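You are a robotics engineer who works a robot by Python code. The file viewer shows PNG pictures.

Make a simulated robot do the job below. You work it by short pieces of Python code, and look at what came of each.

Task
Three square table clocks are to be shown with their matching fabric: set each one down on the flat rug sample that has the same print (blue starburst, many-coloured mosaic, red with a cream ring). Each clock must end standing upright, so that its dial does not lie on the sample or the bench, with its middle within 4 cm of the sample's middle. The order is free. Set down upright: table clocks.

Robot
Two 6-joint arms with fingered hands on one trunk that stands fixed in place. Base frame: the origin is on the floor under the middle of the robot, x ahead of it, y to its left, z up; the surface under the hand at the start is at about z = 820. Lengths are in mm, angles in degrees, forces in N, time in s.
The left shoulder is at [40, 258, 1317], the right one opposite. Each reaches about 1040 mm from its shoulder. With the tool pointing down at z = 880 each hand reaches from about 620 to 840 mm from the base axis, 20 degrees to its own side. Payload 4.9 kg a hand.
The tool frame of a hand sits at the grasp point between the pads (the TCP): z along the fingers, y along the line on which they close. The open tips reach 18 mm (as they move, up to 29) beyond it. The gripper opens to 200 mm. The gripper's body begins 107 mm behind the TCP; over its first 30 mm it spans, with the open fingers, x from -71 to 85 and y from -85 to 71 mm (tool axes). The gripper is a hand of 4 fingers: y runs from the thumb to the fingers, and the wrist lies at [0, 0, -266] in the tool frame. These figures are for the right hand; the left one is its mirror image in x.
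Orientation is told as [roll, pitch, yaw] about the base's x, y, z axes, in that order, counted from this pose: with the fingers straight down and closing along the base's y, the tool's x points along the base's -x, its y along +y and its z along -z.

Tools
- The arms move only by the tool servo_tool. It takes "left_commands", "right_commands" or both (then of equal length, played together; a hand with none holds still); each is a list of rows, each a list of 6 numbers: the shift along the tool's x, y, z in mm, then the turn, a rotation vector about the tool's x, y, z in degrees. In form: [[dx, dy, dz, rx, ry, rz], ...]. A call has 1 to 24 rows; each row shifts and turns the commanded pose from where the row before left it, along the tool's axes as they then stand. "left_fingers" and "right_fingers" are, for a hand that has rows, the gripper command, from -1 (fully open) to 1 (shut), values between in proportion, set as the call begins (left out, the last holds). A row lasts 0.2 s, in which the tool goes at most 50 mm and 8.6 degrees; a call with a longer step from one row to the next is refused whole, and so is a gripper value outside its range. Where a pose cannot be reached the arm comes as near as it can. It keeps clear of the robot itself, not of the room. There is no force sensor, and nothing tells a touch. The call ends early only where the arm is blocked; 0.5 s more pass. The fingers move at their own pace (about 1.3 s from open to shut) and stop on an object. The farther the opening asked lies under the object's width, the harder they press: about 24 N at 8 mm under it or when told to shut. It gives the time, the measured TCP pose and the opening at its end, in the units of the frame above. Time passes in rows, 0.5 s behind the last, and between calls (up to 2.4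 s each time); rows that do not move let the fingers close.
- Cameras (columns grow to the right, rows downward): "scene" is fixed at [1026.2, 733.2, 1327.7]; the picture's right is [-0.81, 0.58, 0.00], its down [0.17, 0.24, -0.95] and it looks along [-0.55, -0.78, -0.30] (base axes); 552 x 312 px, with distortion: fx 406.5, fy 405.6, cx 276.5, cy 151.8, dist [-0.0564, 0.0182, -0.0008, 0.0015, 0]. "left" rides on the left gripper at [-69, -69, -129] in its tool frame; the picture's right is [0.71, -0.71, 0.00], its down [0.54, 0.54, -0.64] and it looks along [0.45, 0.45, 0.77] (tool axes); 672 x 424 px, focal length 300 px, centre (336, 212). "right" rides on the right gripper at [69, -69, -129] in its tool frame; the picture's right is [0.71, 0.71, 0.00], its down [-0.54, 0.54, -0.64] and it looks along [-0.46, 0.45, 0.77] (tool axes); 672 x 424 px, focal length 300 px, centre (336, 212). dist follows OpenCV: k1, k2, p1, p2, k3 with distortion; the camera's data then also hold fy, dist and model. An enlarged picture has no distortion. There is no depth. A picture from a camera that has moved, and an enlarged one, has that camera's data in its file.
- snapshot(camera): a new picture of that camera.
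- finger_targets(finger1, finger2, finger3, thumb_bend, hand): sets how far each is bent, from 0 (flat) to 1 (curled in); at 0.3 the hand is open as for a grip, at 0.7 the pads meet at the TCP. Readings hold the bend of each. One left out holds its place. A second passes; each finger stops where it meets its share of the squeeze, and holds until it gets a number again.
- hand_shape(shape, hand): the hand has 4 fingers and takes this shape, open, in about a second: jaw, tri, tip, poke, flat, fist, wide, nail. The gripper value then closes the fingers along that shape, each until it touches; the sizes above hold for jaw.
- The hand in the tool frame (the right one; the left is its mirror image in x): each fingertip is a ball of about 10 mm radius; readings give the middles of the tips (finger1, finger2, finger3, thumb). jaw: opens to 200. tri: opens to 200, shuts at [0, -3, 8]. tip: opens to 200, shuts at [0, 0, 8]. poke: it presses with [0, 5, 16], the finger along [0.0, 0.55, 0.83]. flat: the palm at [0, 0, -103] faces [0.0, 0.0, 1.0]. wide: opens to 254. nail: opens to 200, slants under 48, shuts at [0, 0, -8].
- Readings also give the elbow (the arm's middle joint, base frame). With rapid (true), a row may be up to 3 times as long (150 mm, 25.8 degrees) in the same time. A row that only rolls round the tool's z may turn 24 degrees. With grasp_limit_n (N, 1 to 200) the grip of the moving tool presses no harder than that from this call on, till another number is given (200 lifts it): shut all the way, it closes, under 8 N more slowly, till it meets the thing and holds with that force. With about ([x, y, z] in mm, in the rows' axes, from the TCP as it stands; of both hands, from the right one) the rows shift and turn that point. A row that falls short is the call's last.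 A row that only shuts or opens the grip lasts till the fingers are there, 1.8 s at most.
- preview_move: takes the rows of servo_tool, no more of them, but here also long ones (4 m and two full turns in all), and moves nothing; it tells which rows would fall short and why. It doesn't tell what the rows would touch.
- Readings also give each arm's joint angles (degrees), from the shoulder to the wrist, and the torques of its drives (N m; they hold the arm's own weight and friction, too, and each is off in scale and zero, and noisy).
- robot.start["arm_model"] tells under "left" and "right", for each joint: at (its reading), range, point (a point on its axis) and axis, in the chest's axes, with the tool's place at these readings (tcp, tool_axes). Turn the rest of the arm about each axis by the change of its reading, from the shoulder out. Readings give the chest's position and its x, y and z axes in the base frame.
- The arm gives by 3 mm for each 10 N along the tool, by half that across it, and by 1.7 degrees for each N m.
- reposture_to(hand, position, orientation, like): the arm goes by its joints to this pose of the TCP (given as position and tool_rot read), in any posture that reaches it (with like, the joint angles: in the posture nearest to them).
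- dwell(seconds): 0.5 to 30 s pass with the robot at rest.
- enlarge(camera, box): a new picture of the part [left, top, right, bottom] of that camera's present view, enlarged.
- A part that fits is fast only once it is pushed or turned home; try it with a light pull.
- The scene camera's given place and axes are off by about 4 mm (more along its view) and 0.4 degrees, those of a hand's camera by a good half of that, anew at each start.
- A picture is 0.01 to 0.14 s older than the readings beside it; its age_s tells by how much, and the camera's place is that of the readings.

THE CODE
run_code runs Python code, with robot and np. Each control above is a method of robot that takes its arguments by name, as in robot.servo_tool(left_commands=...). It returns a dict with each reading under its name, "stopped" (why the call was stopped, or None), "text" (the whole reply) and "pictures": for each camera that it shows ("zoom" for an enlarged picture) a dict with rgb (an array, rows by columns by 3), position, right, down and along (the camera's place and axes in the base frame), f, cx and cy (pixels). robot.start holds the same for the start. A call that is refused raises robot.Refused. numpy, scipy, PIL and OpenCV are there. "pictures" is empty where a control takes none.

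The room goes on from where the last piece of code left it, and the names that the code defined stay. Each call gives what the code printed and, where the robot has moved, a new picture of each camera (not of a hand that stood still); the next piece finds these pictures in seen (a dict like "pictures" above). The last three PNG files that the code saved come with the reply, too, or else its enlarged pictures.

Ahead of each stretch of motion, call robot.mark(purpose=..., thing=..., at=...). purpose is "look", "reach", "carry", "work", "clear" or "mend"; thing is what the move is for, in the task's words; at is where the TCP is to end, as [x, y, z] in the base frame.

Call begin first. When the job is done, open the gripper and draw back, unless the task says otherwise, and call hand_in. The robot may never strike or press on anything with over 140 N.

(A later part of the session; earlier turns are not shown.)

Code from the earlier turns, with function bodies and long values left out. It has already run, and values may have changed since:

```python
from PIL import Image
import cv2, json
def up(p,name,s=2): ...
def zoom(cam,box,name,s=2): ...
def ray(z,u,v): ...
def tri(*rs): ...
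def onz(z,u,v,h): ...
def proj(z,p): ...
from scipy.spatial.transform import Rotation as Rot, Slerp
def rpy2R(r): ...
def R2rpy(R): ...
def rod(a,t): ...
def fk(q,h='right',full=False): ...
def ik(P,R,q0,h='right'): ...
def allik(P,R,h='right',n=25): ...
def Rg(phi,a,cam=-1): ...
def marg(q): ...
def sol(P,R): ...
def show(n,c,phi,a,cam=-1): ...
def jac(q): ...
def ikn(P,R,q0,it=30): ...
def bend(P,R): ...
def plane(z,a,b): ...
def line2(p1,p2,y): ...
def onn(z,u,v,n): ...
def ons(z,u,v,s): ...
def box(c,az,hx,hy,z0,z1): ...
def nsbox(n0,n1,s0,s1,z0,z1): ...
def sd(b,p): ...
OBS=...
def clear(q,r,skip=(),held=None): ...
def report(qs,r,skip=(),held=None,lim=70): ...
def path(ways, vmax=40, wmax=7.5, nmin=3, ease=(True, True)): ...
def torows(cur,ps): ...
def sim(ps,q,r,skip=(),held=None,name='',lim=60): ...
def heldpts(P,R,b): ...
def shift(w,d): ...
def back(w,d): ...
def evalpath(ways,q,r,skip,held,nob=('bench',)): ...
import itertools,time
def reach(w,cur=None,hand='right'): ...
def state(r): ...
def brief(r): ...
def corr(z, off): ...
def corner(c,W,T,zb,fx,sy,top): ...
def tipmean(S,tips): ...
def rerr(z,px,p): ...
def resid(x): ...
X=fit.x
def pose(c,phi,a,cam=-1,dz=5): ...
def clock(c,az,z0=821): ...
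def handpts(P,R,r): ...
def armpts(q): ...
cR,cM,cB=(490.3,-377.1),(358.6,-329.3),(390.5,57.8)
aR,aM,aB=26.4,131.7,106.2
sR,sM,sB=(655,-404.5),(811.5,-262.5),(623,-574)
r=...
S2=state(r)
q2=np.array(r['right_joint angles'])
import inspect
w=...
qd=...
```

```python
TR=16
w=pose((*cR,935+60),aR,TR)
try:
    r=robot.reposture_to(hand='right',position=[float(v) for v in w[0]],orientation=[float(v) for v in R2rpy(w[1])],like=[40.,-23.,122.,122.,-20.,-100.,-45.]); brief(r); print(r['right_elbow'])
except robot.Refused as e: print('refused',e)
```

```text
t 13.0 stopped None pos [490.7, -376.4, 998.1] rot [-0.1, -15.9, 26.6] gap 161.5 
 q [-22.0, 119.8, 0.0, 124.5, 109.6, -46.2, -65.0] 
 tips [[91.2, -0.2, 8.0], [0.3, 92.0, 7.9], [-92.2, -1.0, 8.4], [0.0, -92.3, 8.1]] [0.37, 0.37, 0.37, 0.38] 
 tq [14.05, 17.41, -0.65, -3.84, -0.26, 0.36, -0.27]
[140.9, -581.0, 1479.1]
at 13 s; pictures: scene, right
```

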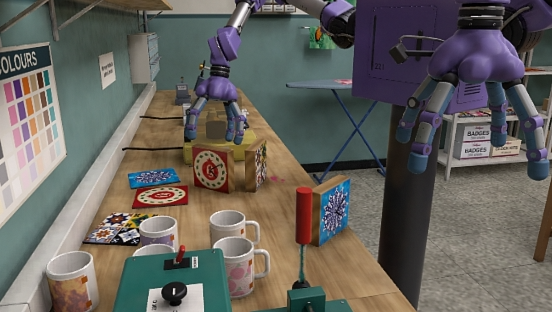

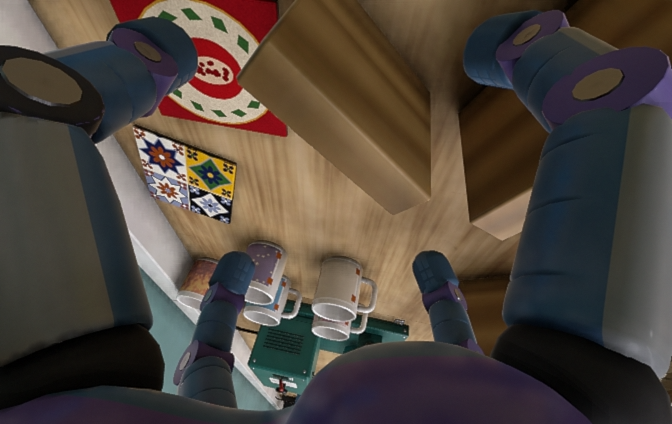

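```python
S3=state(r); q3=np.array(r['right_joint angles'])
def q2of(w):
    W=w[0]-266*w[1][:,2]; q=q3.copy()
    _,_,_,ps,a=jac(q); S=ps[1]; D=np.linalg.norm(W-S)
    # reach of the wrist sideways at this distance
    def Dq(x):
        qq=q.copy(); qq[3]=x; qq[1]=90; p=jac(qq)[3]; return np.linalg.norm(p[4]-p[1]),p[1][1]-p[4][1]
    from scipy.optimize import brentq
    x=brentq(lambda x:Dq(x)[0]-D,20,150); return (S[1]-W[1])-Dq(x)[1]
for h in (60,45,30,0):
    print(h,[(t,round(q2of(pose((*cR,935+h),aR,t)),1)) for t in (18,20,21,22,23,24,25)])
tail=[pose((*cR,935),aR,20),pose((565,-360,970),20,20),pose((*sR,960),50,20)]
def pv(ways,cur=None):
    t=robot.preview_move(right_commands=torows(cur or S3,ways))['text'].split('\n')[0]; return t[:200]
for t1,t2 in ((20.5,21),(21,21.5),(21.5,22),(22,22.5),(23,23.5)):
    print(t1,t2,pv([pose((*cR,995),aR,18.5),pose((*cR,993),aR,t1),pose((*cR,986),aR,(t1+t2)/2),pose((*cR,979),aR,t2),pose((*cR,975),aR,20)]+tail))
```

```text
60 [(18, np.float64(-12.4)), (20, np.float64(-2.9)), (21, np.float64(1.6)), (22, np.float64(6.1)), (23, np.float64(10.4)), (24, np.float64(14.7)), (25, np.float64(18.8))]
45 [(18, np.float64(-15.1)), (20, np.float64(-5.8)), (21, np.float64(-1.3)), (22, np.float64(3.1)), (23, np.float64(7.4)), (24, np.float64(11.6)), (25, np.float64(15.6))]
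30 [(18, np.float64(-18.4)), (20, np.float64(-9.2)), (21, np.float64(-4.8)), (22, np.float64(-0.4)), (23, np.float64(3.8)), (24, np.float64(7.9)), (25, np.float64(11.9))]
0 [(18, np.float64(-26.8)), (20, np.float64(-17.8)), (21, np.float64(-13.5)), (22, np.float64(-9.3)), (23, np.float64(-5.2)), (24, np.float64(-1.2)), (25, np.float64(2.6))]
20.5 21 right hand would fall short: row 3 (row 3: the arm can't take that pose from this posture; short by 4.0 mm and 0.0 degrees; another posture of the arm reaches the last pose)
21 21.5 right hand would fall short: row 3, 4 (row 3: the arm can't take that pose from this posture; short by 6.0 mm and 1.0 degrees; another posture of the arm reaches the last pose)
21.5 22 right hand would fall short: row 3, 4 (row 3: the arm can't take that pose from this posture; short by 7.0 mm and 2.0 degrees; another posture of the arm reaches the last pose)
22 22.5 right hand would fall short: row 3, 4 (row 3: the arm can't take that pose from this posture; short by 8.0 mm and 2.0 degrees; another posture of the arm reaches the last pose)
23 23.5 right hand would fall short: row 3, 4 (row 3: the arm can't take that pose from this posture; short by 9.0 mm and 3.0 degrees; another posture of the arm reaches the last pose)
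at 13 s; pictures: scene
```

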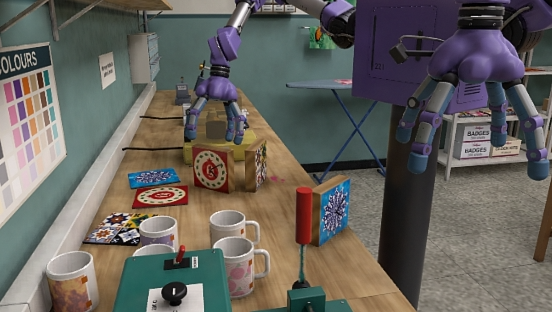

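```python
print('control',pv([pose((*cR,975),aR,18)]+tail))
from scipy.optimize import brentq
def tb(h,m=0): return brentq(lambda t:q2of(pose((*cR,935+h),aR,t))-m,15,27)
for m in (-3,-2,-1.5,-1,-.5,0,.5,1):
    hs=(58,52,46,40)
    ways=[pose((*cR,995),aR,18.5)]+[pose((*cR,935+h),aR,tb(h,m)) for h in hs]+[pose((*cR,968),aR,20)]+tail
    print(m,[round(tb(h,m),1) for h in hs],pv(ways))
```

```text
control right hand would fall short: row 4 (row 4: joint 2, 4 at its end (1 is at the shoulder); short by 53.0 mm and 15.0 degrees; another posture of the arm reaches the last pose)
-3 [20.1, 20.3, 20.6, 20.9] every row is in reach
-2 [20.3, 20.5, 20.8, 21.1] every row is in reach
-1.5 [20.4, 20.6, 20.9, 21.2] every row is in reach
-1 [20.5, 20.7, 21.0, 21.3] right hand would fall short: row 3 (row 3: the arm can't take that pose from this posture; short by 4.0 mm and 0.0 degrees; another posture of the arm reaches the last pose)
-0.5 [20.6, 20.9, 21.1, 21.4] right hand would fall short: row 4 (row 4: the arm can't take that pose from this posture; short by 6.0 mm and 0.0 degrees; another posture of the arm reaches the last pose)
0 [20.7, 21.0, 21.2, 21.5] right hand would fall short: row 3, 4 (row 3: the arm can't take that pose from this posture; short by 5.0 mm and 1.0 degrees; another posture of the arm reaches the last pose)
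0.5 [20.8, 21.1, 21.4, 21.7] right hand would fall short: row 3, 4, 5 (row 3: the arm can't take that pose from this posture; short by 6.0 mm and 1.0 degrees; another posture of the arm reaches the last pose)
1 [20.9, 21.2, 21.5, 21.8] right hand would fall short: row 3, 4, 5 (row 3: the arm can't take that pose from this posture; short by 6.0 mm and 1.0 degrees; another posture of the arm reaches the last pose)
at 13 s; pictures: scene
```

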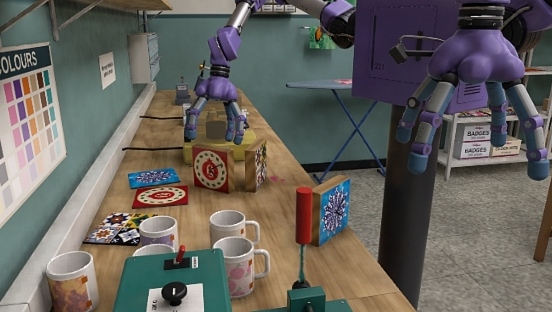

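```python
print(S3[0],w[0])
for hs in ((58,52,46,40),(59,56,52,48,44,40),(57,49,41)):
  for m in (-7,-6,-5,-4,-3,-2,-1):
    ways=[pose((*cR,995),aR,18.3)]+[pose((*cR,935+h),aR,tb(h,m)) for h in hs]+[pose((*cR,972),aR,19)]+tail
    print(len(hs),m,pv(ways)[:110])
```

```text
[ 490.7 -376.4  998.1] [ 489.1 -377.7  999.8]
4 -7 right hand would fall short: row 9 (row 9: joint 2, 4 at its end (1 is at the shoulder); short by 52.0 mm and 
4 -6 right hand would fall short: row 9 (row 9: joint 2, 4 at its end (1 is at the shoulder); short by 52.0 mm and 
4 -5 right hand would fall short: row 9 (row 9: joint 2, 4 at its end (1 is at the shoulder); short by 52.0 mm and 
4 -4 every row is in reach
4 -3 every row is in reach
4 -2 every row is in reach
4 -1 right hand would fall short: row 3 (row 3: the arm can't take that pose from this posture; short by 4.0 mm and
6 -7 right hand would fall short: row 11 (row 11: joint 2, 4 at its end (1 is at the shoulder); short by 51.0 mm an
6 -6 right hand would fall short: row 11 (row 11: joint 2, 4 at its end (1 is at the shoulder); short by 51.0 mm an
6 -5 right hand would fall short: row 11 (row 11: joint 2, 4 at its end (1 is at the shoulder); short by 51.0 mm an
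6 -4 every row is in reach
6 -3 every row is in reach
6 -2 every row is in reach
6 -1 every row is in reach
3 -7 right hand would fall short: row 8 (row 8: joint 2, 4 at its end (1 is at the shoulder); short by 52.0 mm and 
3 -6 right hand would fall short: row 8 (row 8: joint 2, 4 at its end (1 is at the shoulder); short by 52.0 mm and 
3 -5 right hand would fall short: row 8 (row 8: joint 2, 4 at its end (1 is at the shoulder); short by 52.0 mm and 
3 -4 every row is in reach
3 -3 every row is in reach
3 -2 every row is in reach
3 -1 right hand would fall short: row 3 (row 3: the arm can't take that pose from this posture; short by 5.0 mm and
at 13 s; pictures: scene
```

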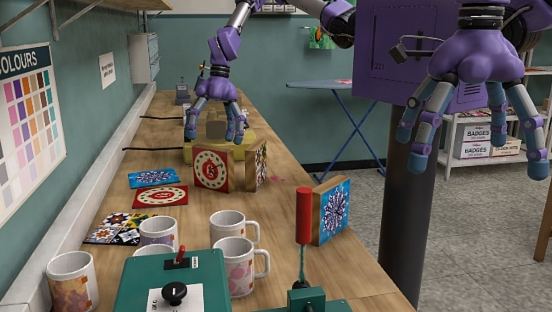

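```python
C=w
hs=(59,56,52,48,44,41)
def cross(m): return [pose((*cR,995),aR,18.5)]+[pose((*cR,935+h),aR,tb(h,m)) for h in hs]+[pose((*cR,974),aR,20.3),pose((*cR,973),aR,19.3)]
ok=[m for m in (-4,-3,-2,-1,0,1,2,3) if pv(cross(m)+tail,C).startswith('every')]
print(ok)
m=float(np.median(ok))
ways=cross(m)
r=robot.servo_tool(right_commands=torows(C,ways)); brief(r); print(r['right_elbow']); print(r['text'][:200] if r['stopped'] else '')
C=ways[-1]; print('cmd',C[0],R2rpy(C[1]))
```

```text
[-1, 0, 1, 2]
t 15.4 stopped None pos [489.0, -375.5, 977.5] rot [0.2, -19.2, 26.6] gap 161.5 
 q [-22.7, 111.1, 0.0, 125.4, 99.5, -47.7, -61.3] 
 tips [[91.2, -0.2, 8.0], [0.3, 92.0, 7.9], [-92.2, -1.0, 8.4], [0.0, -92.3, 8.1]] [0.37, 0.37, 0.37, 0.38] 
 tq [12.34, 19.06, -0.95, -2.12, -0.12, 0.38, -0.23]
[122.8, -604.5, 1431.0]

cmd [ 488.8 -377.8  977.7] [  0.  -19.3  26.4]
at 15 s; pictures: scene, right
```

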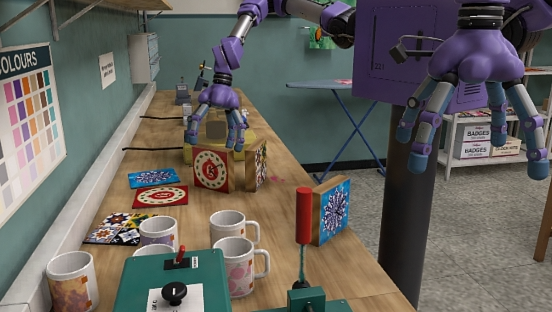

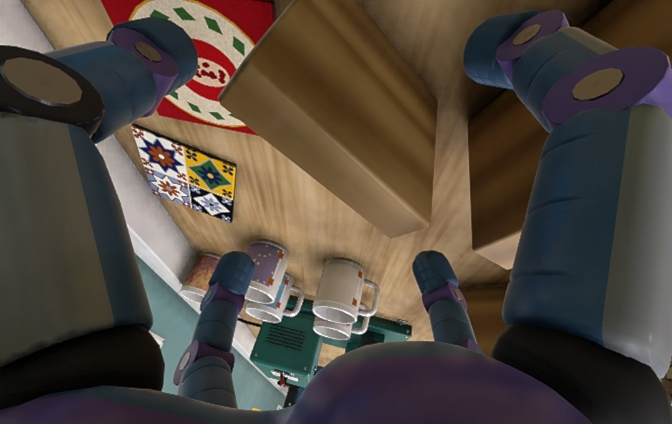

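```python
S4=state(r); q4=np.array(r['right_joint angles']); print(jac(q4)[0])
def overlay(p,cam,boxes,name,s=2):
    z=corr(dict(p,s=s),X[0:6] if cam=='s' else X[6:12]); im=cv2.resize(p['rgb'],None,fx=s,fy=s,interpolation=cv2.INTER_CUBIC).copy()
    for b in boxes:
        Rz=Rot.from_euler('z',b['az'],degrees=True).as_matrix()
        g=[np.array(v) for v in itertools.product((-1,1),repeat=3)]
        for a_,b_ in itertools.combinations(g,2):
            if np.abs(a_-b_).sum()==2:
                A,B=b['c']+Rz@(a_*b['h']),b['c']+Rz@(b_*b['h'])
                if min((A-z['position'])@z['along'],(B-z['position'])@z['along'])<20: continue
                cv2.line(im,tuple(int(round(v)) for v in proj(z,A)),tuple(int(round(v)) for v in proj(z,B)),(0,255,0),1,cv2.LINE_AA)
    Image.fromarray(im).save(name)
overlay(seen['right'],'h',[OBS['red'],OBS['mos'],OBS['blu']],'ov.png')
TR=20
gR=pose((*cR,935),aR,TR); qg,e=ikn(*gR,q4); hR=heldpts(*gR,OBS['red'])
lf=pose((505,-380,990),24,TR); ql,e=ikn(*lf,qg); print(qg,ql)
res=[]
for x,y,z,az in itertools.product((540,570,600,630),(-370,-345,-320,-295),(975,995),(-10,10,25,40)):
    tg=pose((x,y,z),az,TR); qd,e=ikn(*tg,[20,25,0,105,82,-135,-40])
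    if e>1 or qd[1]>27 or marg(qd).min()<12: continue
    qs=[ql+(qd-ql)*t for t in np.linspace(0,1,16)]; best={}
    for q in qs:
        for k,v in clear(q,79,('red',),hR).items():
            if k not in best or v[0]<best[k][0]: best[k]=v
    res.append((min(v[0] for v in best.values()),(x,y,z,az),qd.round(),{k:v for k,v in best.items() if v[0]<60}))
res.sort(key=lambda a:-a[0]); print(*res[:12],sep='\n')
```

```text
[ 488.1 -377.1  976.9]
[-30.7 115.9   0.  123.9  92.3 -36.6 -59.6] [-21.9 115.2   0.  124.2 102.5 -44.9 -60.6]
(30, (540, -320, 995, 10), array([  14.,   26.,    0.,  124.,   93., -149.,  -22.]), {'bench': (30, 'held'), 'cover': (35, 'elbow'), 'mos': (42, 'held')})
(27, (540, -295, 995, 25), array([  15.,   24.,    0.,  123.,   98., -150.,  -34.]), {'bench': (28, 'held'), 'cover': (33, 'elbow'), 'mos': (27, 'held')})
(26, (570, -320, 995, 10), array([  18.,   22.,    0.,  119.,   89., -150.,  -25.]), {'bench': (32, 'held'), 'cover': (26, 'elbow'), 'mos': (42, 'elbow')})
(25, (570, -295, 995, 25), array([  19.,   20.,    0.,  117.,   95., -151.,  -37.]), {'bench': (30, 'held'), 'cover': (25, 'elbow'), 'mos': (36, 'elbow')})
(24, (570, -370, 975, -10), array([  15.,   26.,    0.,  117.,   80., -143.,  -13.]), {'bench': (28, 'held'), 'cover': (24, 'elbow'), 'mos': (49, 'held')})
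(24, (570, -370, 995, -10), array([  17.,   26.,    0.,  118.,   86., -149.,   -8.]), {'bench': (39, 'held'), 'cover': (24, 'elbow'), 'mos': (49, 'held')})
(22, (570, -320, 975, 10), array([  15.,   21.,    0.,  118.,   84., -144.,  -30.]), {'bench': (22, 'held'), 'cover': (27, 'elbow'), 'mos': (39, 'elbow')})
(22, (570, -320, 995, 25), array([  18.,   27.,    0.,  116.,   95., -144.,  -41.]), {'bench': (39, 'held'), 'cover': (22, 'elbow'), 'mos': (49, 'held')})
(21, (540, -320, 975, 10), array([  11.,   25.,    0.,  123.,   87., -143.,  -27.]), {'bench': (21, 'held'), 'cover': (36, 'elbow'), 'mos': (42, 'f1')})
(21, (570, -345, 975, -10), array([  16.,   19.,    0.,  118.,   78., -149.,  -12.]), {'bench': (21, 'held'), 'cover': (28, 'elbow'), 'mos': (33, 'elbow')})
(21, (570, -320, 975, 25), array([  16.,   26.,    0.,  116.,   90., -140.,  -45.]), {'bench': (28, 'held'), 'cover': (21, 'elbow'), 'mos': (49, 'held')})
(20, (570, -295, 975, 25), array([  17.,   20.,    0.,  117.,   89., -146.,  -43.]), {'bench': (20, 'held'), 'cover': (26, 'elbow'), 'mos': (33, 'elbow')})
at 15 s; pictures: ov.png
```

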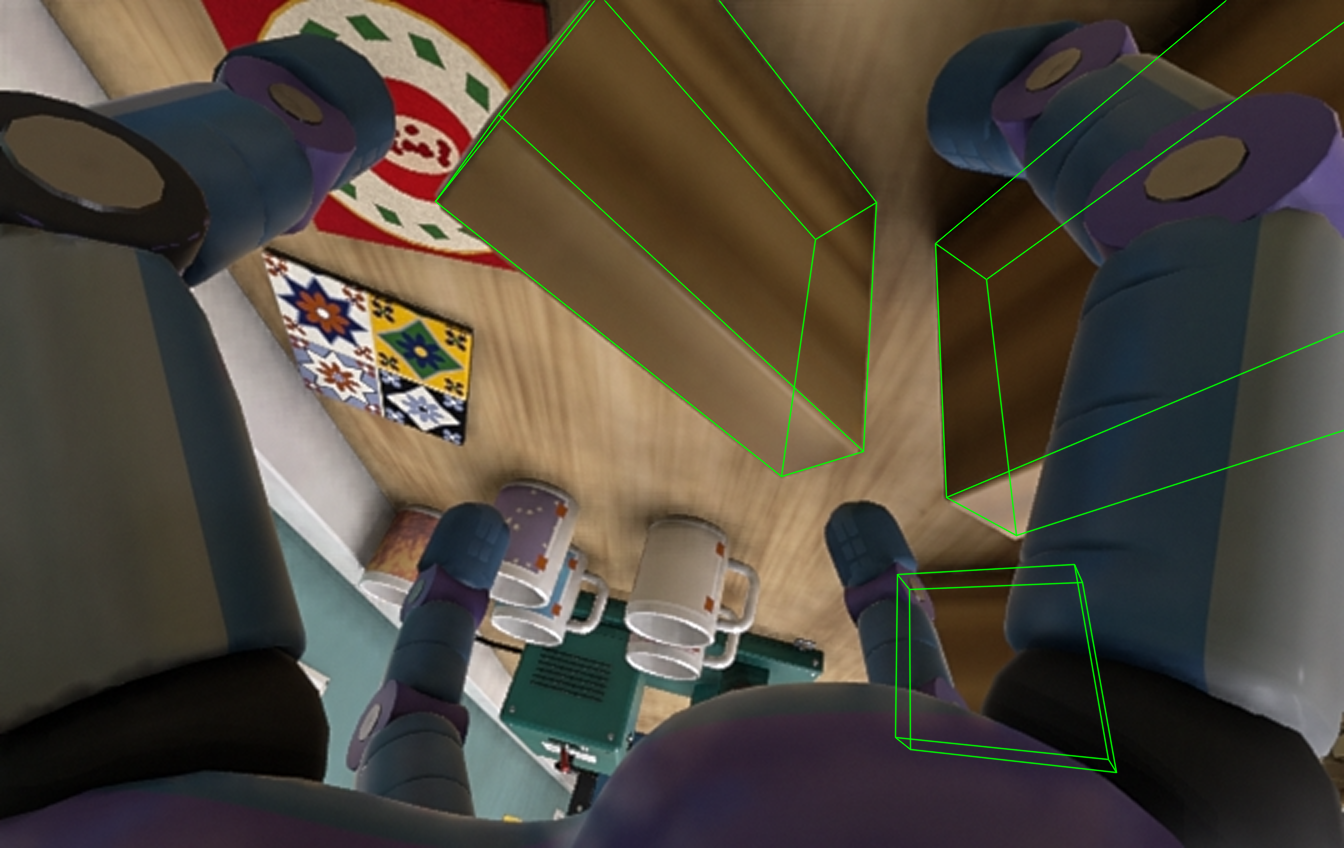

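```python
gR=pose((cR[0],cR[1]-1,935),aR,20)
ps=path([C,gR],vmax=25)
r=robot.servo_tool(right_commands=torows(C,ps)); brief(r); C=gR
if r['stopped'] is None and np.linalg.norm(np.array(r['right_position'])-gR[0])<4:
    r=robot.servo_tool(right_commands=[[0,0,0,0,0,0]],right_fingers=-0.2); brief(r)
print(gR[0])
zT=zoom('scene',[160,90,300,205],'zT.png')
```

```text
t 16.5 stopped None pos [488.0, -378.8, 940.6] rot [-0.1, -19.9, 26.7] gap 161.5 
 q [-30.3, 115.4, 0.0, 124.1, 92.2, -37.4, -59.6] 
 tips [[91.2, -0.2, 8.0], [0.3, 92.0, 7.9], [-92.2, -1.0, 8.4], [0.0, -92.3, 8.1]] [0.37, 0.37, 0.37, 0.38] 
 tq [13.54, 17.29, 0.09, -1.02, -0.22, 0.47, -0.2]
t 17.8 stopped None pos [488.1, -378.1, 940.7] rot [-0.1, -19.9, 26.7] gap 115.7 
 q [-30.6, 115.6, 0.0, 124.0, 92.2, -37.1, -59.6] 
 tips [[35.3, -0.2, 1.7], [0.3, 73.0, 8.1], [-35.9, -0.4, 1.3], [0.6, -80.1, 8.4]] [0.61, 0.45, 0.61, 0.43] 
 tq [13.72, 17.09, -0.88, -0.8, -0.14, 0.55, -0.37]
[ 488.8 -378.9  939.7]
zT.png (315, 552, 3) 1102.1 403.1 168.7
at 18 s; pictures: scene, right, zT.png
```

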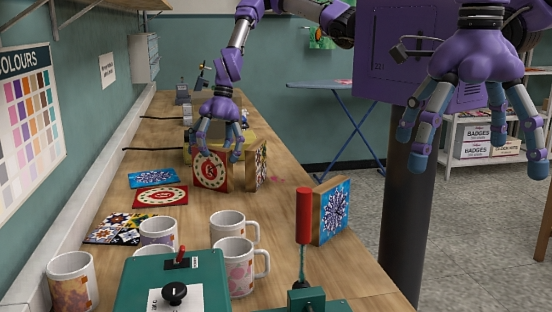

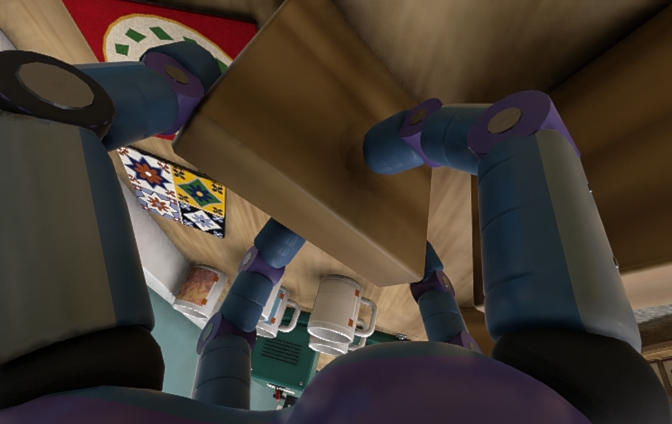

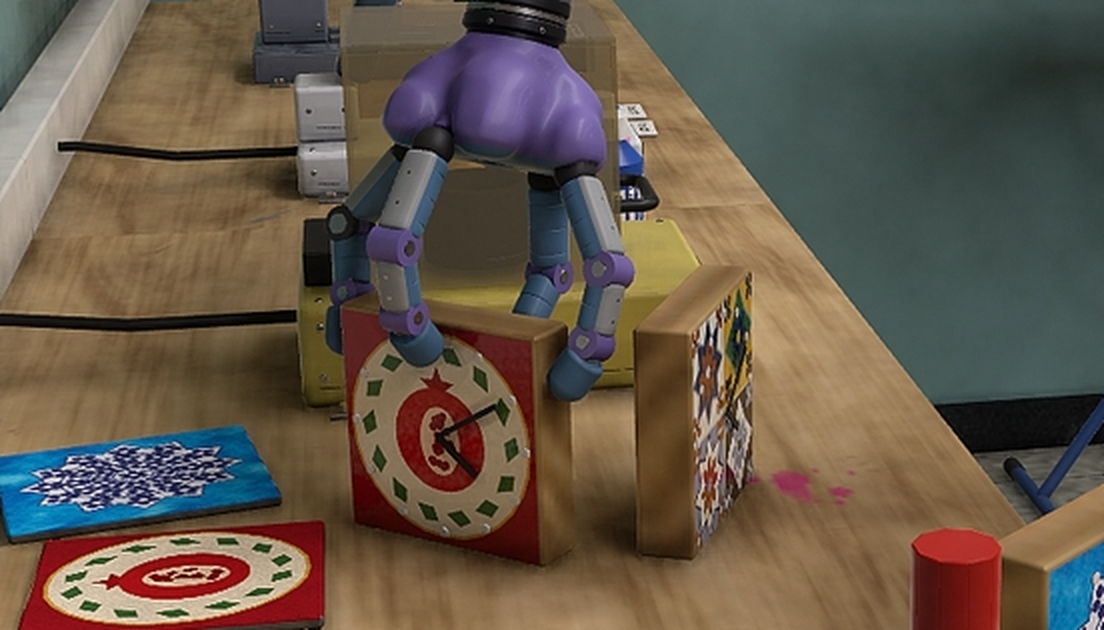

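```python
overlay(seen['right'],'h',[OBS['red'],OBS['mos']],'ov.png')
zU=zoom('scene',[185,120,265,200],'zU.png',1)
overlay(zU,'s',[OBS['red'],OBS['mos']],'ov2.png')
S5=state(r)
n=np.array([np.cos(np.radians(aR)),np.sin(np.radians(aR)),0]); l=np.array([-n[1],n[0],0])
for t in r['right_fingertips']:
    p=S5[0]+S5[1]@np.array(t)-[*cR,0]; print(round(p@n,1),round(p@l,1),round(p[2],1))
```

```text
zU.png (315, 552, 3) 1587.7 478.0 124.8
-35.0 -0.3 927.1
-0.3 73.1 932.9
31.8 -0.1 951.7
0.3 -80.0 932.7
at 18 s; pictures: ov.png, zU.png, ov2.png
```

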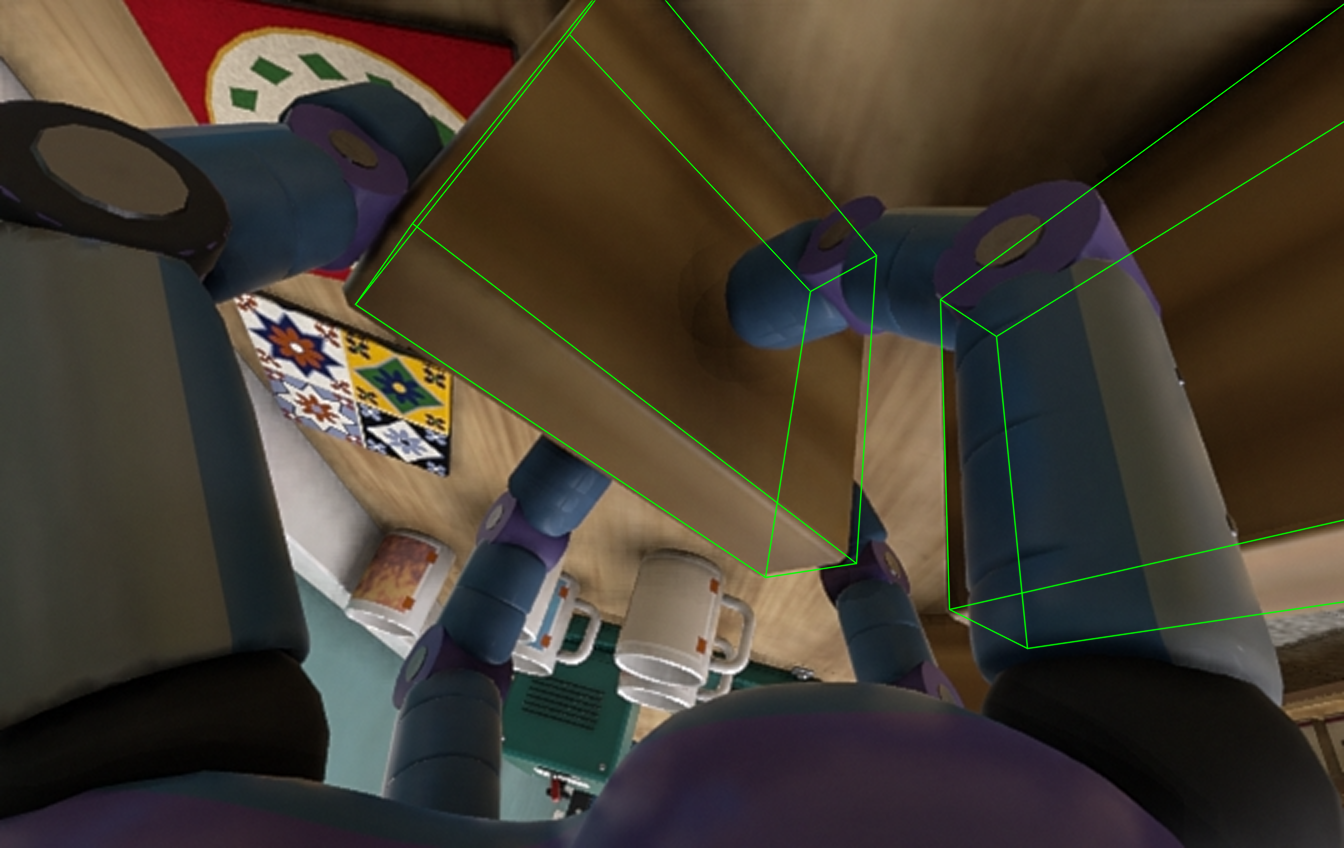

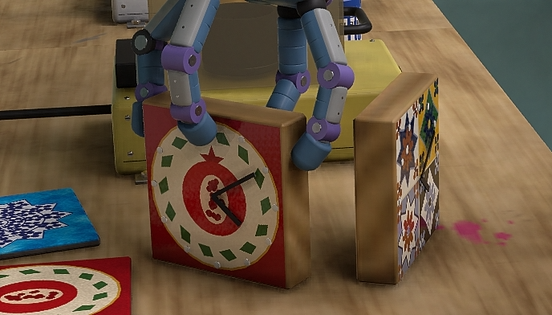

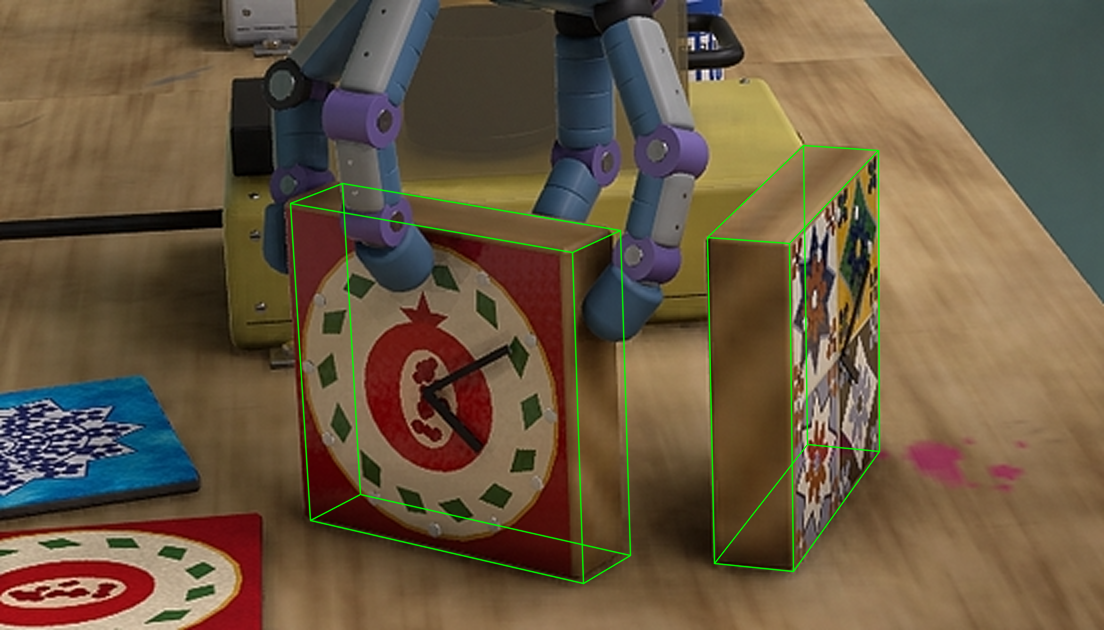

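```python
q5=np.array(r['right_joint angles']); TR=20
cRh=np.array(cR)-3.5*l[:2]; hR=heldpts(*S5,clock(cRh,aR))
FR={'f1':36,'f3':36,'f2':75,'th':80}
def placepose(c,az,tilt,z,lat=0):
    a=np.radians(az); return pose((c[0]+lat*np.sin(a),c[1]-lat*np.cos(a),z),az,tilt)
lf=pose((505,-380,992),24,TR)
qs=sim(path([gR,shift(gR,[3,-2,22]),lf],vmax=30),q5,FR,skip=('red',),held=hR,name='lift'); ql=qs[-1]
for tg in (pose((545,-322,997),10,TR),pose((550,-310,997),18,TR)):
    qd,e=ikn(*tg,[20,25,0,105,82,-135,-40]); print(qd,[q.round().tolist() for q in allik(*tg,n=40)])
    print(reach(tg,C)[1][:200])
    qs=[ql+(qd-ql)*t for t in np.linspace(0,1,16)]; report(qs,FR,('red',),hR); print([(jac(q)[0].round().tolist(),R2rpy(jac(q)[1]).round().tolist()) for q in qs[::3]])
    for azp in (55,66):
        pR=placepose(sR,azp,TR,935+5.6,-3.5)
        qs=sim(path([tg,pose((612,-352,980),30,TR),shift(pR,[-2,4,22]),shift(pR,[0,0,10])]),qd,FR,skip=('red',),held=hR,name='carry')
```

```text
lift 5 rows, ik err 0.0
  clear {'bench': (6, 'held', 0), 'mos': (22, 'f2', 0)}
  qmin [-28.7 111.6   0.  124.1  94.  -46.  -61.7] qmax [-21.5 114.9   0.  124.5 102.8 -39.7 -60.6] margin [ 37.3  32.1  19.5  61.2 118.  110.3] maxstep [3.4 2.2 0.  0.3 3.  4.4 0.9]
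[  14.4   25.7    0.   122.9   93.1 -149.3  -21.8] [[14.0, 26.0, 0.0, 123.0, 93.0, -149.0, -22.0], [14.0, 26.0, 0.0, 123.0, 151.0, 149.0, 36.0]]
right hand would fall short: row 1 (row 1: joint 2 at its end (1 is at the shoulder); short by 20.0 mm and 3.0 degrees; another posture of the arm reaches the last pose)
  clear {'bench': (31, 'held', 9), 'cover': (33, 'elbow', 11), 'mos': (50, 'held', 9)}
  qmin [ -21.5   25.7    0.   122.9   93.1 -149.3  -60.6] qmax [ 14.4 114.9   0.  124.3 102.8 -45.5 -21.8] margin [ 44.5  32.1  19.7  61.2  14.7 111.4] maxstep [2.4 5.9 0.  0.1 0.6 6.9 2.6]
[([503.0, -381.0, 997.0], [-0.0, -20.0, 24.0]), ([491.0, -403.0, 991.0], [1.0, -18.0, 18.0]), ([488.0, -406.0, 982.0], [2.0, -17.0, 14.0]), ([495.0, -391.0, 976.0], [2.0, -17.0, 11.0]), ([515.0, -362.0, 980.0], [2.0, -18.0, 10.0]), ([543.0, -322.0, 1002.0], [-0.0, -20.0, 10.0])]
carry 10 rows, ik err 0.0
  clear {'bench': (14, 'held', 9), 'cover': (48, 'elbow', 8)}
  qmin [  15.3   26.     0.    85.4   90.1 -147.1  -93.2] qmax [  30.6   30.3    0.   120.9   97.2 -131.9  -25.9] margin [81.3 49.  23.1 66.8 16.9 78.8] maxstep [ 2.6  0.8  0.   5.8  2.   4.3 11.4]
carry 11 rows, ik err 0.0
  clear {'bench': (14, 'held', 10), 'cover': (53, 'elbow', 7)}
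  qmin [  15.3   26.2    0.    81.1   90.  -146.8 -101.8] qmax [  33.3   29.7    0.   120.8  101.6 -135.1  -26.3] margin [81.3 49.2 23.2 62.4 17.2 70.2] maxstep [ 2.9  0.9  0.   6.3  2.5  4.3 12.1]
[  15.5   24.6    0.   121.5   95.  -149.3  -29.2] [[16.0, 25.0, 0.0, 121.0, 95.0, -149.0, -29.0], [16.0, 25.0, 0.0, 121.0, 152.0, 149.0, 28.0]]
right hand would fall short: row 1 (row 1: joint 2 at its end (1 is at the shoulder); short by 25.0 mm and 2.0 degrees; another posture of the arm reaches the last pose)
  clear {'bench': (31, 'held', 10), 'cover': (30, 'elbow', 11), 'mos': (48, 'held', 9)}
  qmin [ -21.5   24.6    0.   121.5   95.  -149.3  -60.6] qmax [ 15.5 114.9   0.  124.3 102.8 -45.5 -29.2] margin [ 44.5  32.1  19.7  61.2  14.7 111.4] maxstep [2.5 6.  0.  0.2 0.5 6.9 2.1]
[([503.0, -381.0, 997.0], [-0.0, -20.0, 24.0]), ([493.0, -403.0, 992.0], [1.0, -18.0, 19.0]), ([490.0, -405.0, 983.0], [2.0, -17.0, 16.0]), ([498.0, -388.0, 976.0], [3.0, -17.0, 15.0]), ([518.0, -355.0, 980.0], [2.0, -18.0, 16.0]), ([548.0, -311.0, 1002.0], [-0.0, -20.0, 18.0])]
carry 9 rows, ik err 0.0
  clear {'bench': (14, 'held', 8), 'cover': (48, 'elbow', 7), 'mos': (57, 'elbow', 0)}
  qmin [  16.3   25.3    0.    85.4   90.8 -146.8  -93.2] qmax [  30.6   30.3    0.   119.4   97.1 -131.9  -33. ] margin [82.3 48.3 24.6 66.9 17.2 78.8] maxstep [ 3.2  1.4  0.   7.4  2.1  5.3 12.5]
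carry 10 rows, ik err 0.0
  clear {'bench': (14, 'held', 9), 'cover': (52, 'elbow', 5), 'mos': (57, 'elbow', 0)}
  qmin [  16.4   25.4    0.    81.1   90.8 -146.6 -101.8] qmax [  33.3   29.9    0.   119.3  101.5 -134.7  -33.3] margin [82.4 48.4 24.7 62.5 17.4 70.2] maxstep [ 3.4  1.4  0.   7.9  2.6  5.4 13.3]
at 18 s; pictures: scene
```

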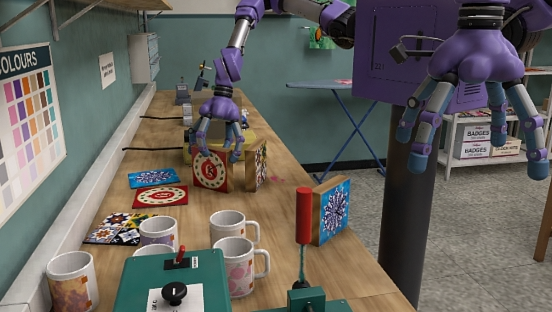

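```python
pR=placepose(sR,66,20,935+5.6,-3.5)
robot.mark(purpose='carry',thing='red table clock with a cream ring',at=[float(v) for v in pR[0].round()])
ps=path([gR,shift(gR,[3,-2,22]),lf],vmax=30)
r=robot.servo_tool(right_commands=torows(C,ps)); brief(r); C=lf
def heldbox(r,az0,S_g,b):
    S=state(r); dR=S[1]@S_g[1].T; return dict(c=S[0]+dR@(b['c']-S_g[0]),az=b['az']+np.degrees(np.arctan2(dR[1,0],dR[0,0])),h=b['h'])
bR=clock(cRh,aR)
z=robot.enlarge(camera='scene',box=[165,100,275,200])['pictures']['zoom']
overlay(z,'s',[heldbox(r,aR,S5,bR),OBS['mos']],'ov2.png')
```

```text
t 19.3 stopped None pos [502.4, -379.8, 996.6] rot [0.0, -20.3, 24.2] gap 123.8 
 q [-21.2, 113.9, 0.0, 124.6, 102.1, -46.1, -60.4] 
 tips [[57.9, 0.5, 6.7], [-0.2, 75.6, 8.6], [-59.3, 0.0, 6.8], [0.6, -80.1, 8.4]] [0.5, 0.44, 0.5, 0.43] 
 tq [14.26, 18.57, -0.31, -2.43, -0.6, 0.8, -0.27]
at 19 s; pictures: scene, right, ov2.png
```

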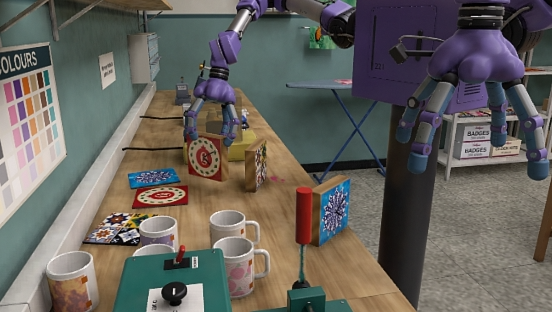

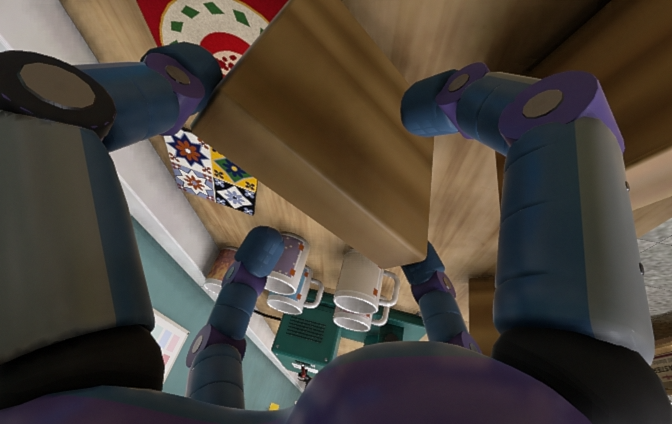

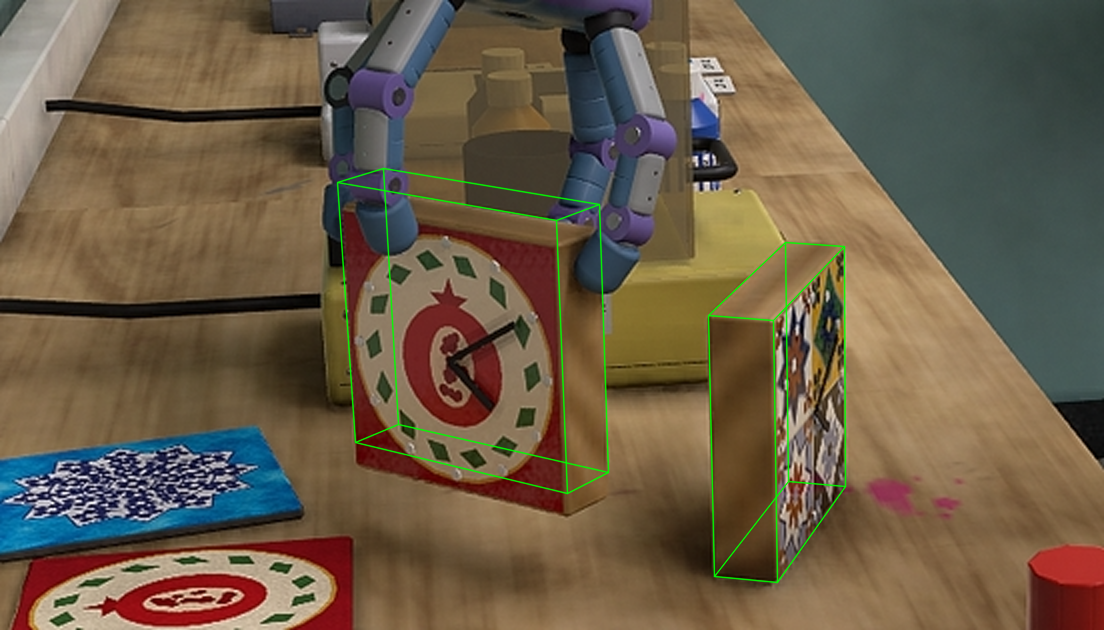

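```python
r=robot.finger_targets(finger2=0.7,thumb_bend=0.7,hand='right'); brief(r)
z=robot.enlarge(camera='scene',box=[165,100,275,200])['pictures']['zoom']
b=heldbox(r,aR,S5,bR); b['c']=b['c']-[0,0,10]
overlay(z,'s',[b],'ov2.png')
overlay(robot.snapshot(camera='right')['pictures']['right'],'h',[b],'ov.png')
```

```text
t 20.2 stopped None pos [502.3, -379.9, 996.8] rot [0.0, -20.3, 24.2] gap 75.6 
 q [-21.2, 113.9, 0.0, 124.6, 102.1, -46.2, -60.4] 
 tips [[51.3, 0.0, 6.4], [-0.2, 78.7, 8.3], [-51.1, 0.4, 5.4], [0.0, -75.4, 9.9]] [0.54, 0.42, 0.54, 0.46] 
 tq [14.06, 19.41, -0.08, -2.09, -0.33, 0.77, -0.22]
at 20 s; pictures: scene, right, ov2.png, ov.png
```

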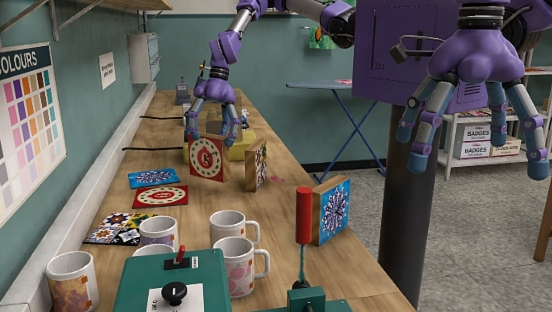

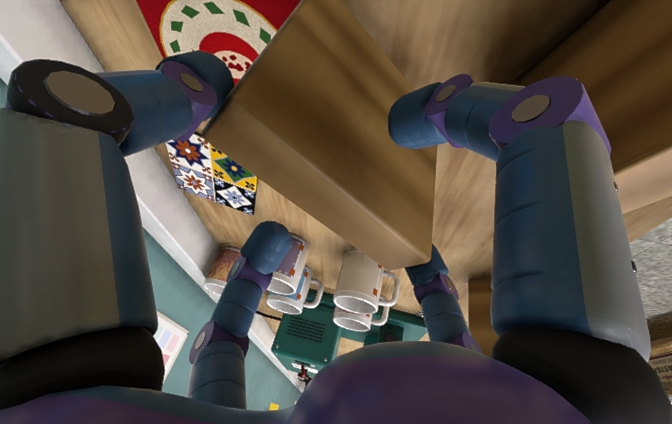

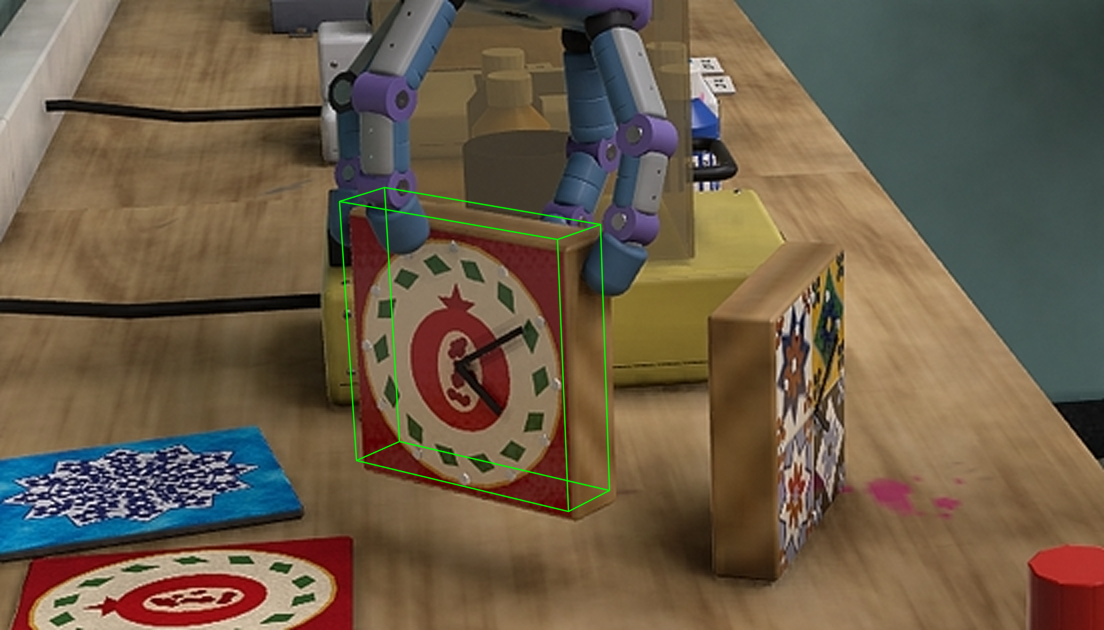

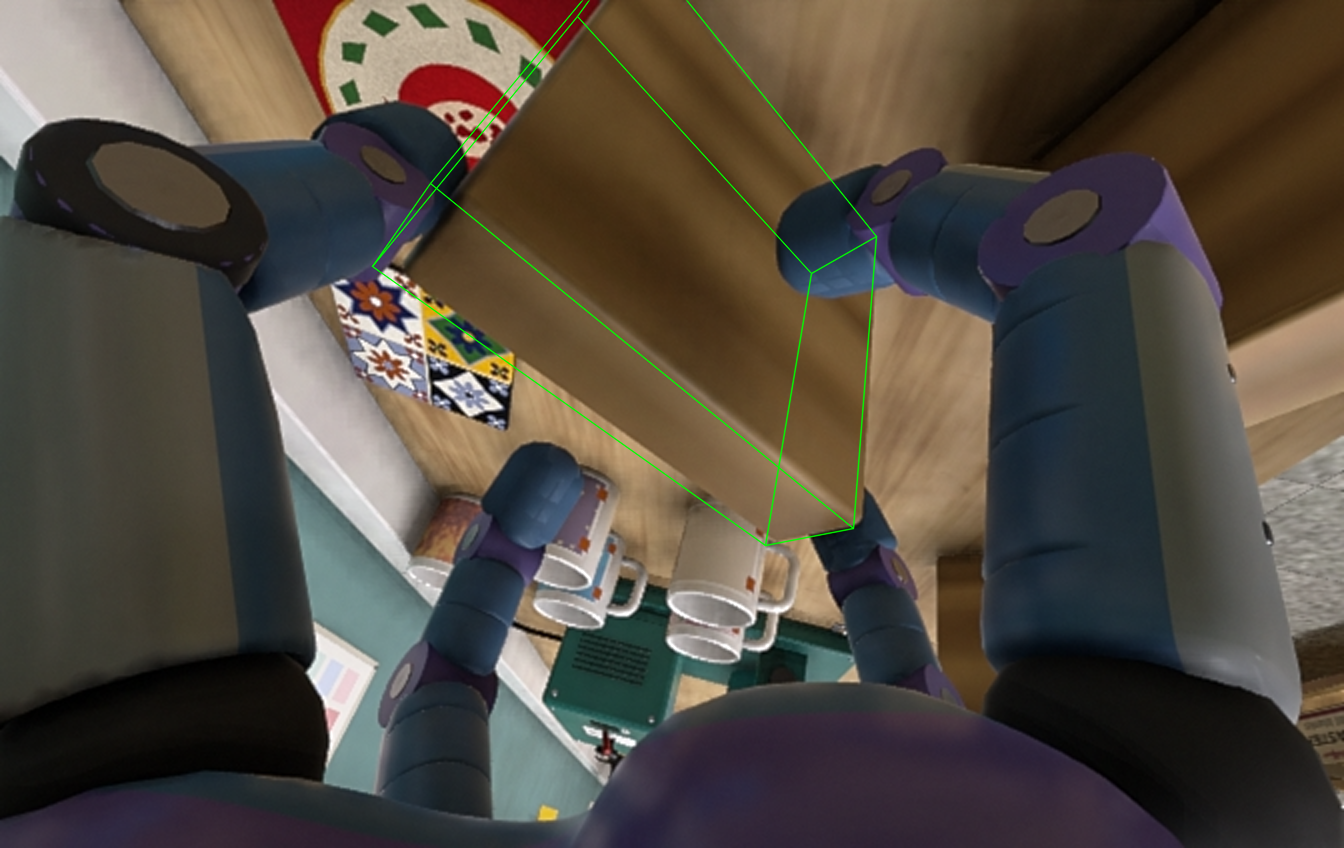

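```python
a=robot.enlarge(camera='right',box=[190,60,450,290])['pictures']['zoom']
r=robot.dwell(seconds=0.5); brief(r)
b_=robot.enlarge(camera='right',box=[190,60,450,290])['pictures']['zoom']
ga,gb=[cv2.cvtColor(x['rgb'],cv2.COLOR_RGB2GRAY) for x in (a,b_)]
Image.fromarray(cv2.resize(np.dstack([ga,gb,gb]),None,fx=2,fy=2,interpolation=cv2.INTER_CUBIC)).save('diff.png'); print(a['f'])
```

```text
t 20.7 stopped None pos [502.3, -379.9, 996.8] rot [0.0, -20.3, 24.2] gap 75.6 
 q [-21.2, 113.9, 0.0, 124.6, 102.1, -46.1, -60.4] 
 tips [[51.3, 0.0, 6.4], [-0.2, 78.7, 8.3], [-51.1, 0.4, 5.4], [0.0, -75.4, 9.9]] [0.54, 0.42, 0.54, 0.46] 
 tq [14.24, 19.58, -0.14, -2.02, -0.37, 0.68, -0.31]
552.4
at 21 s; pictures: scene, diff.png
```

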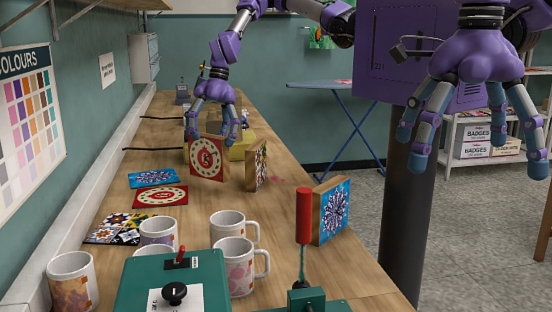

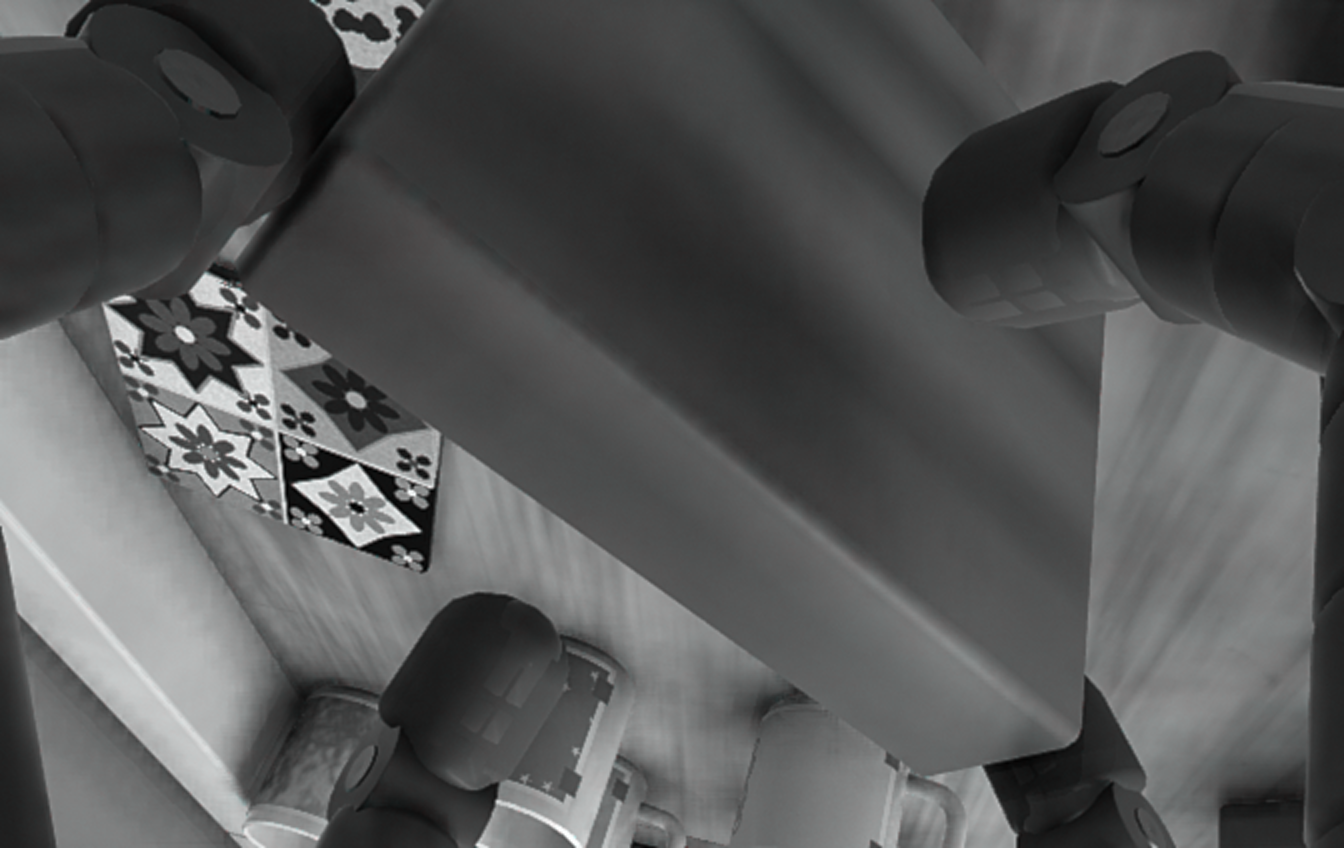

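```python
S6=state(r); q6=np.array(r['right_joint angles'])
b=heldbox(r,aR,S5,bR); b['c']=b['c']+[0,0,-12]+5*l; hR=heldpts(*S6,b); bR6=b
FR={'f1':51,'f3':51,'f2':79,'th':76}
tg=pose((548,-322,1008),12,20); qd,e=ikn(*tg,[20,25,0,105,82,-135,-40]); print(qd,e)
qs=[q6+(qd-q6)*t for t in np.linspace(0,1,16)]; report(qs,FR,('red',),hR)
print(reach(tg,C)[1][:200])
try:
    r=robot.reposture_to(hand='right',position=[float(v) for v in tg[0]],orientation=[float(v) for v in R2rpy(tg[1])],like=[round(float(v),1) for v in qd]); brief(r); print(r['right_elbow']); C=tg
except robot.Refused as e: print('refused',e)
z=robot.enlarge(camera='scene',box=[130,50,370,215])['pictures']['zoom']
overlay(z,'s',[heldbox(r,aR,S6,bR6),OBS['mos'],OBS['cover']],'ov2.png')
```

```text
[  16.1   26.4    0.   122.4   96.9 -151.6  -21. ] 0.018501624974849876
  clear {'bench': (26, 'held', 8), 'cover': (32, 'elbow', 11), 'mos': (42, 'held', 9)}
  qmin [ -21.2   26.4    0.   122.4   96.9 -151.6  -60.4] qmax [ 16.1 113.9   0.  124.6 102.1 -46.1 -21. ] margin [ 44.8  33.1  19.4  61.9  12.4 111.6] maxstep [2.5 5.8 0.  0.1 0.3 7.  2.6]
right hand would fall short: row 1 (row 1: joint 2 at its end (1 is at the shoulder); short by 16.0 mm and 3.0 degrees; another posture of the arm reaches the last pose)
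refused it found no way there; nothing moved
at 21 s; pictures: scene, ov2.png
```

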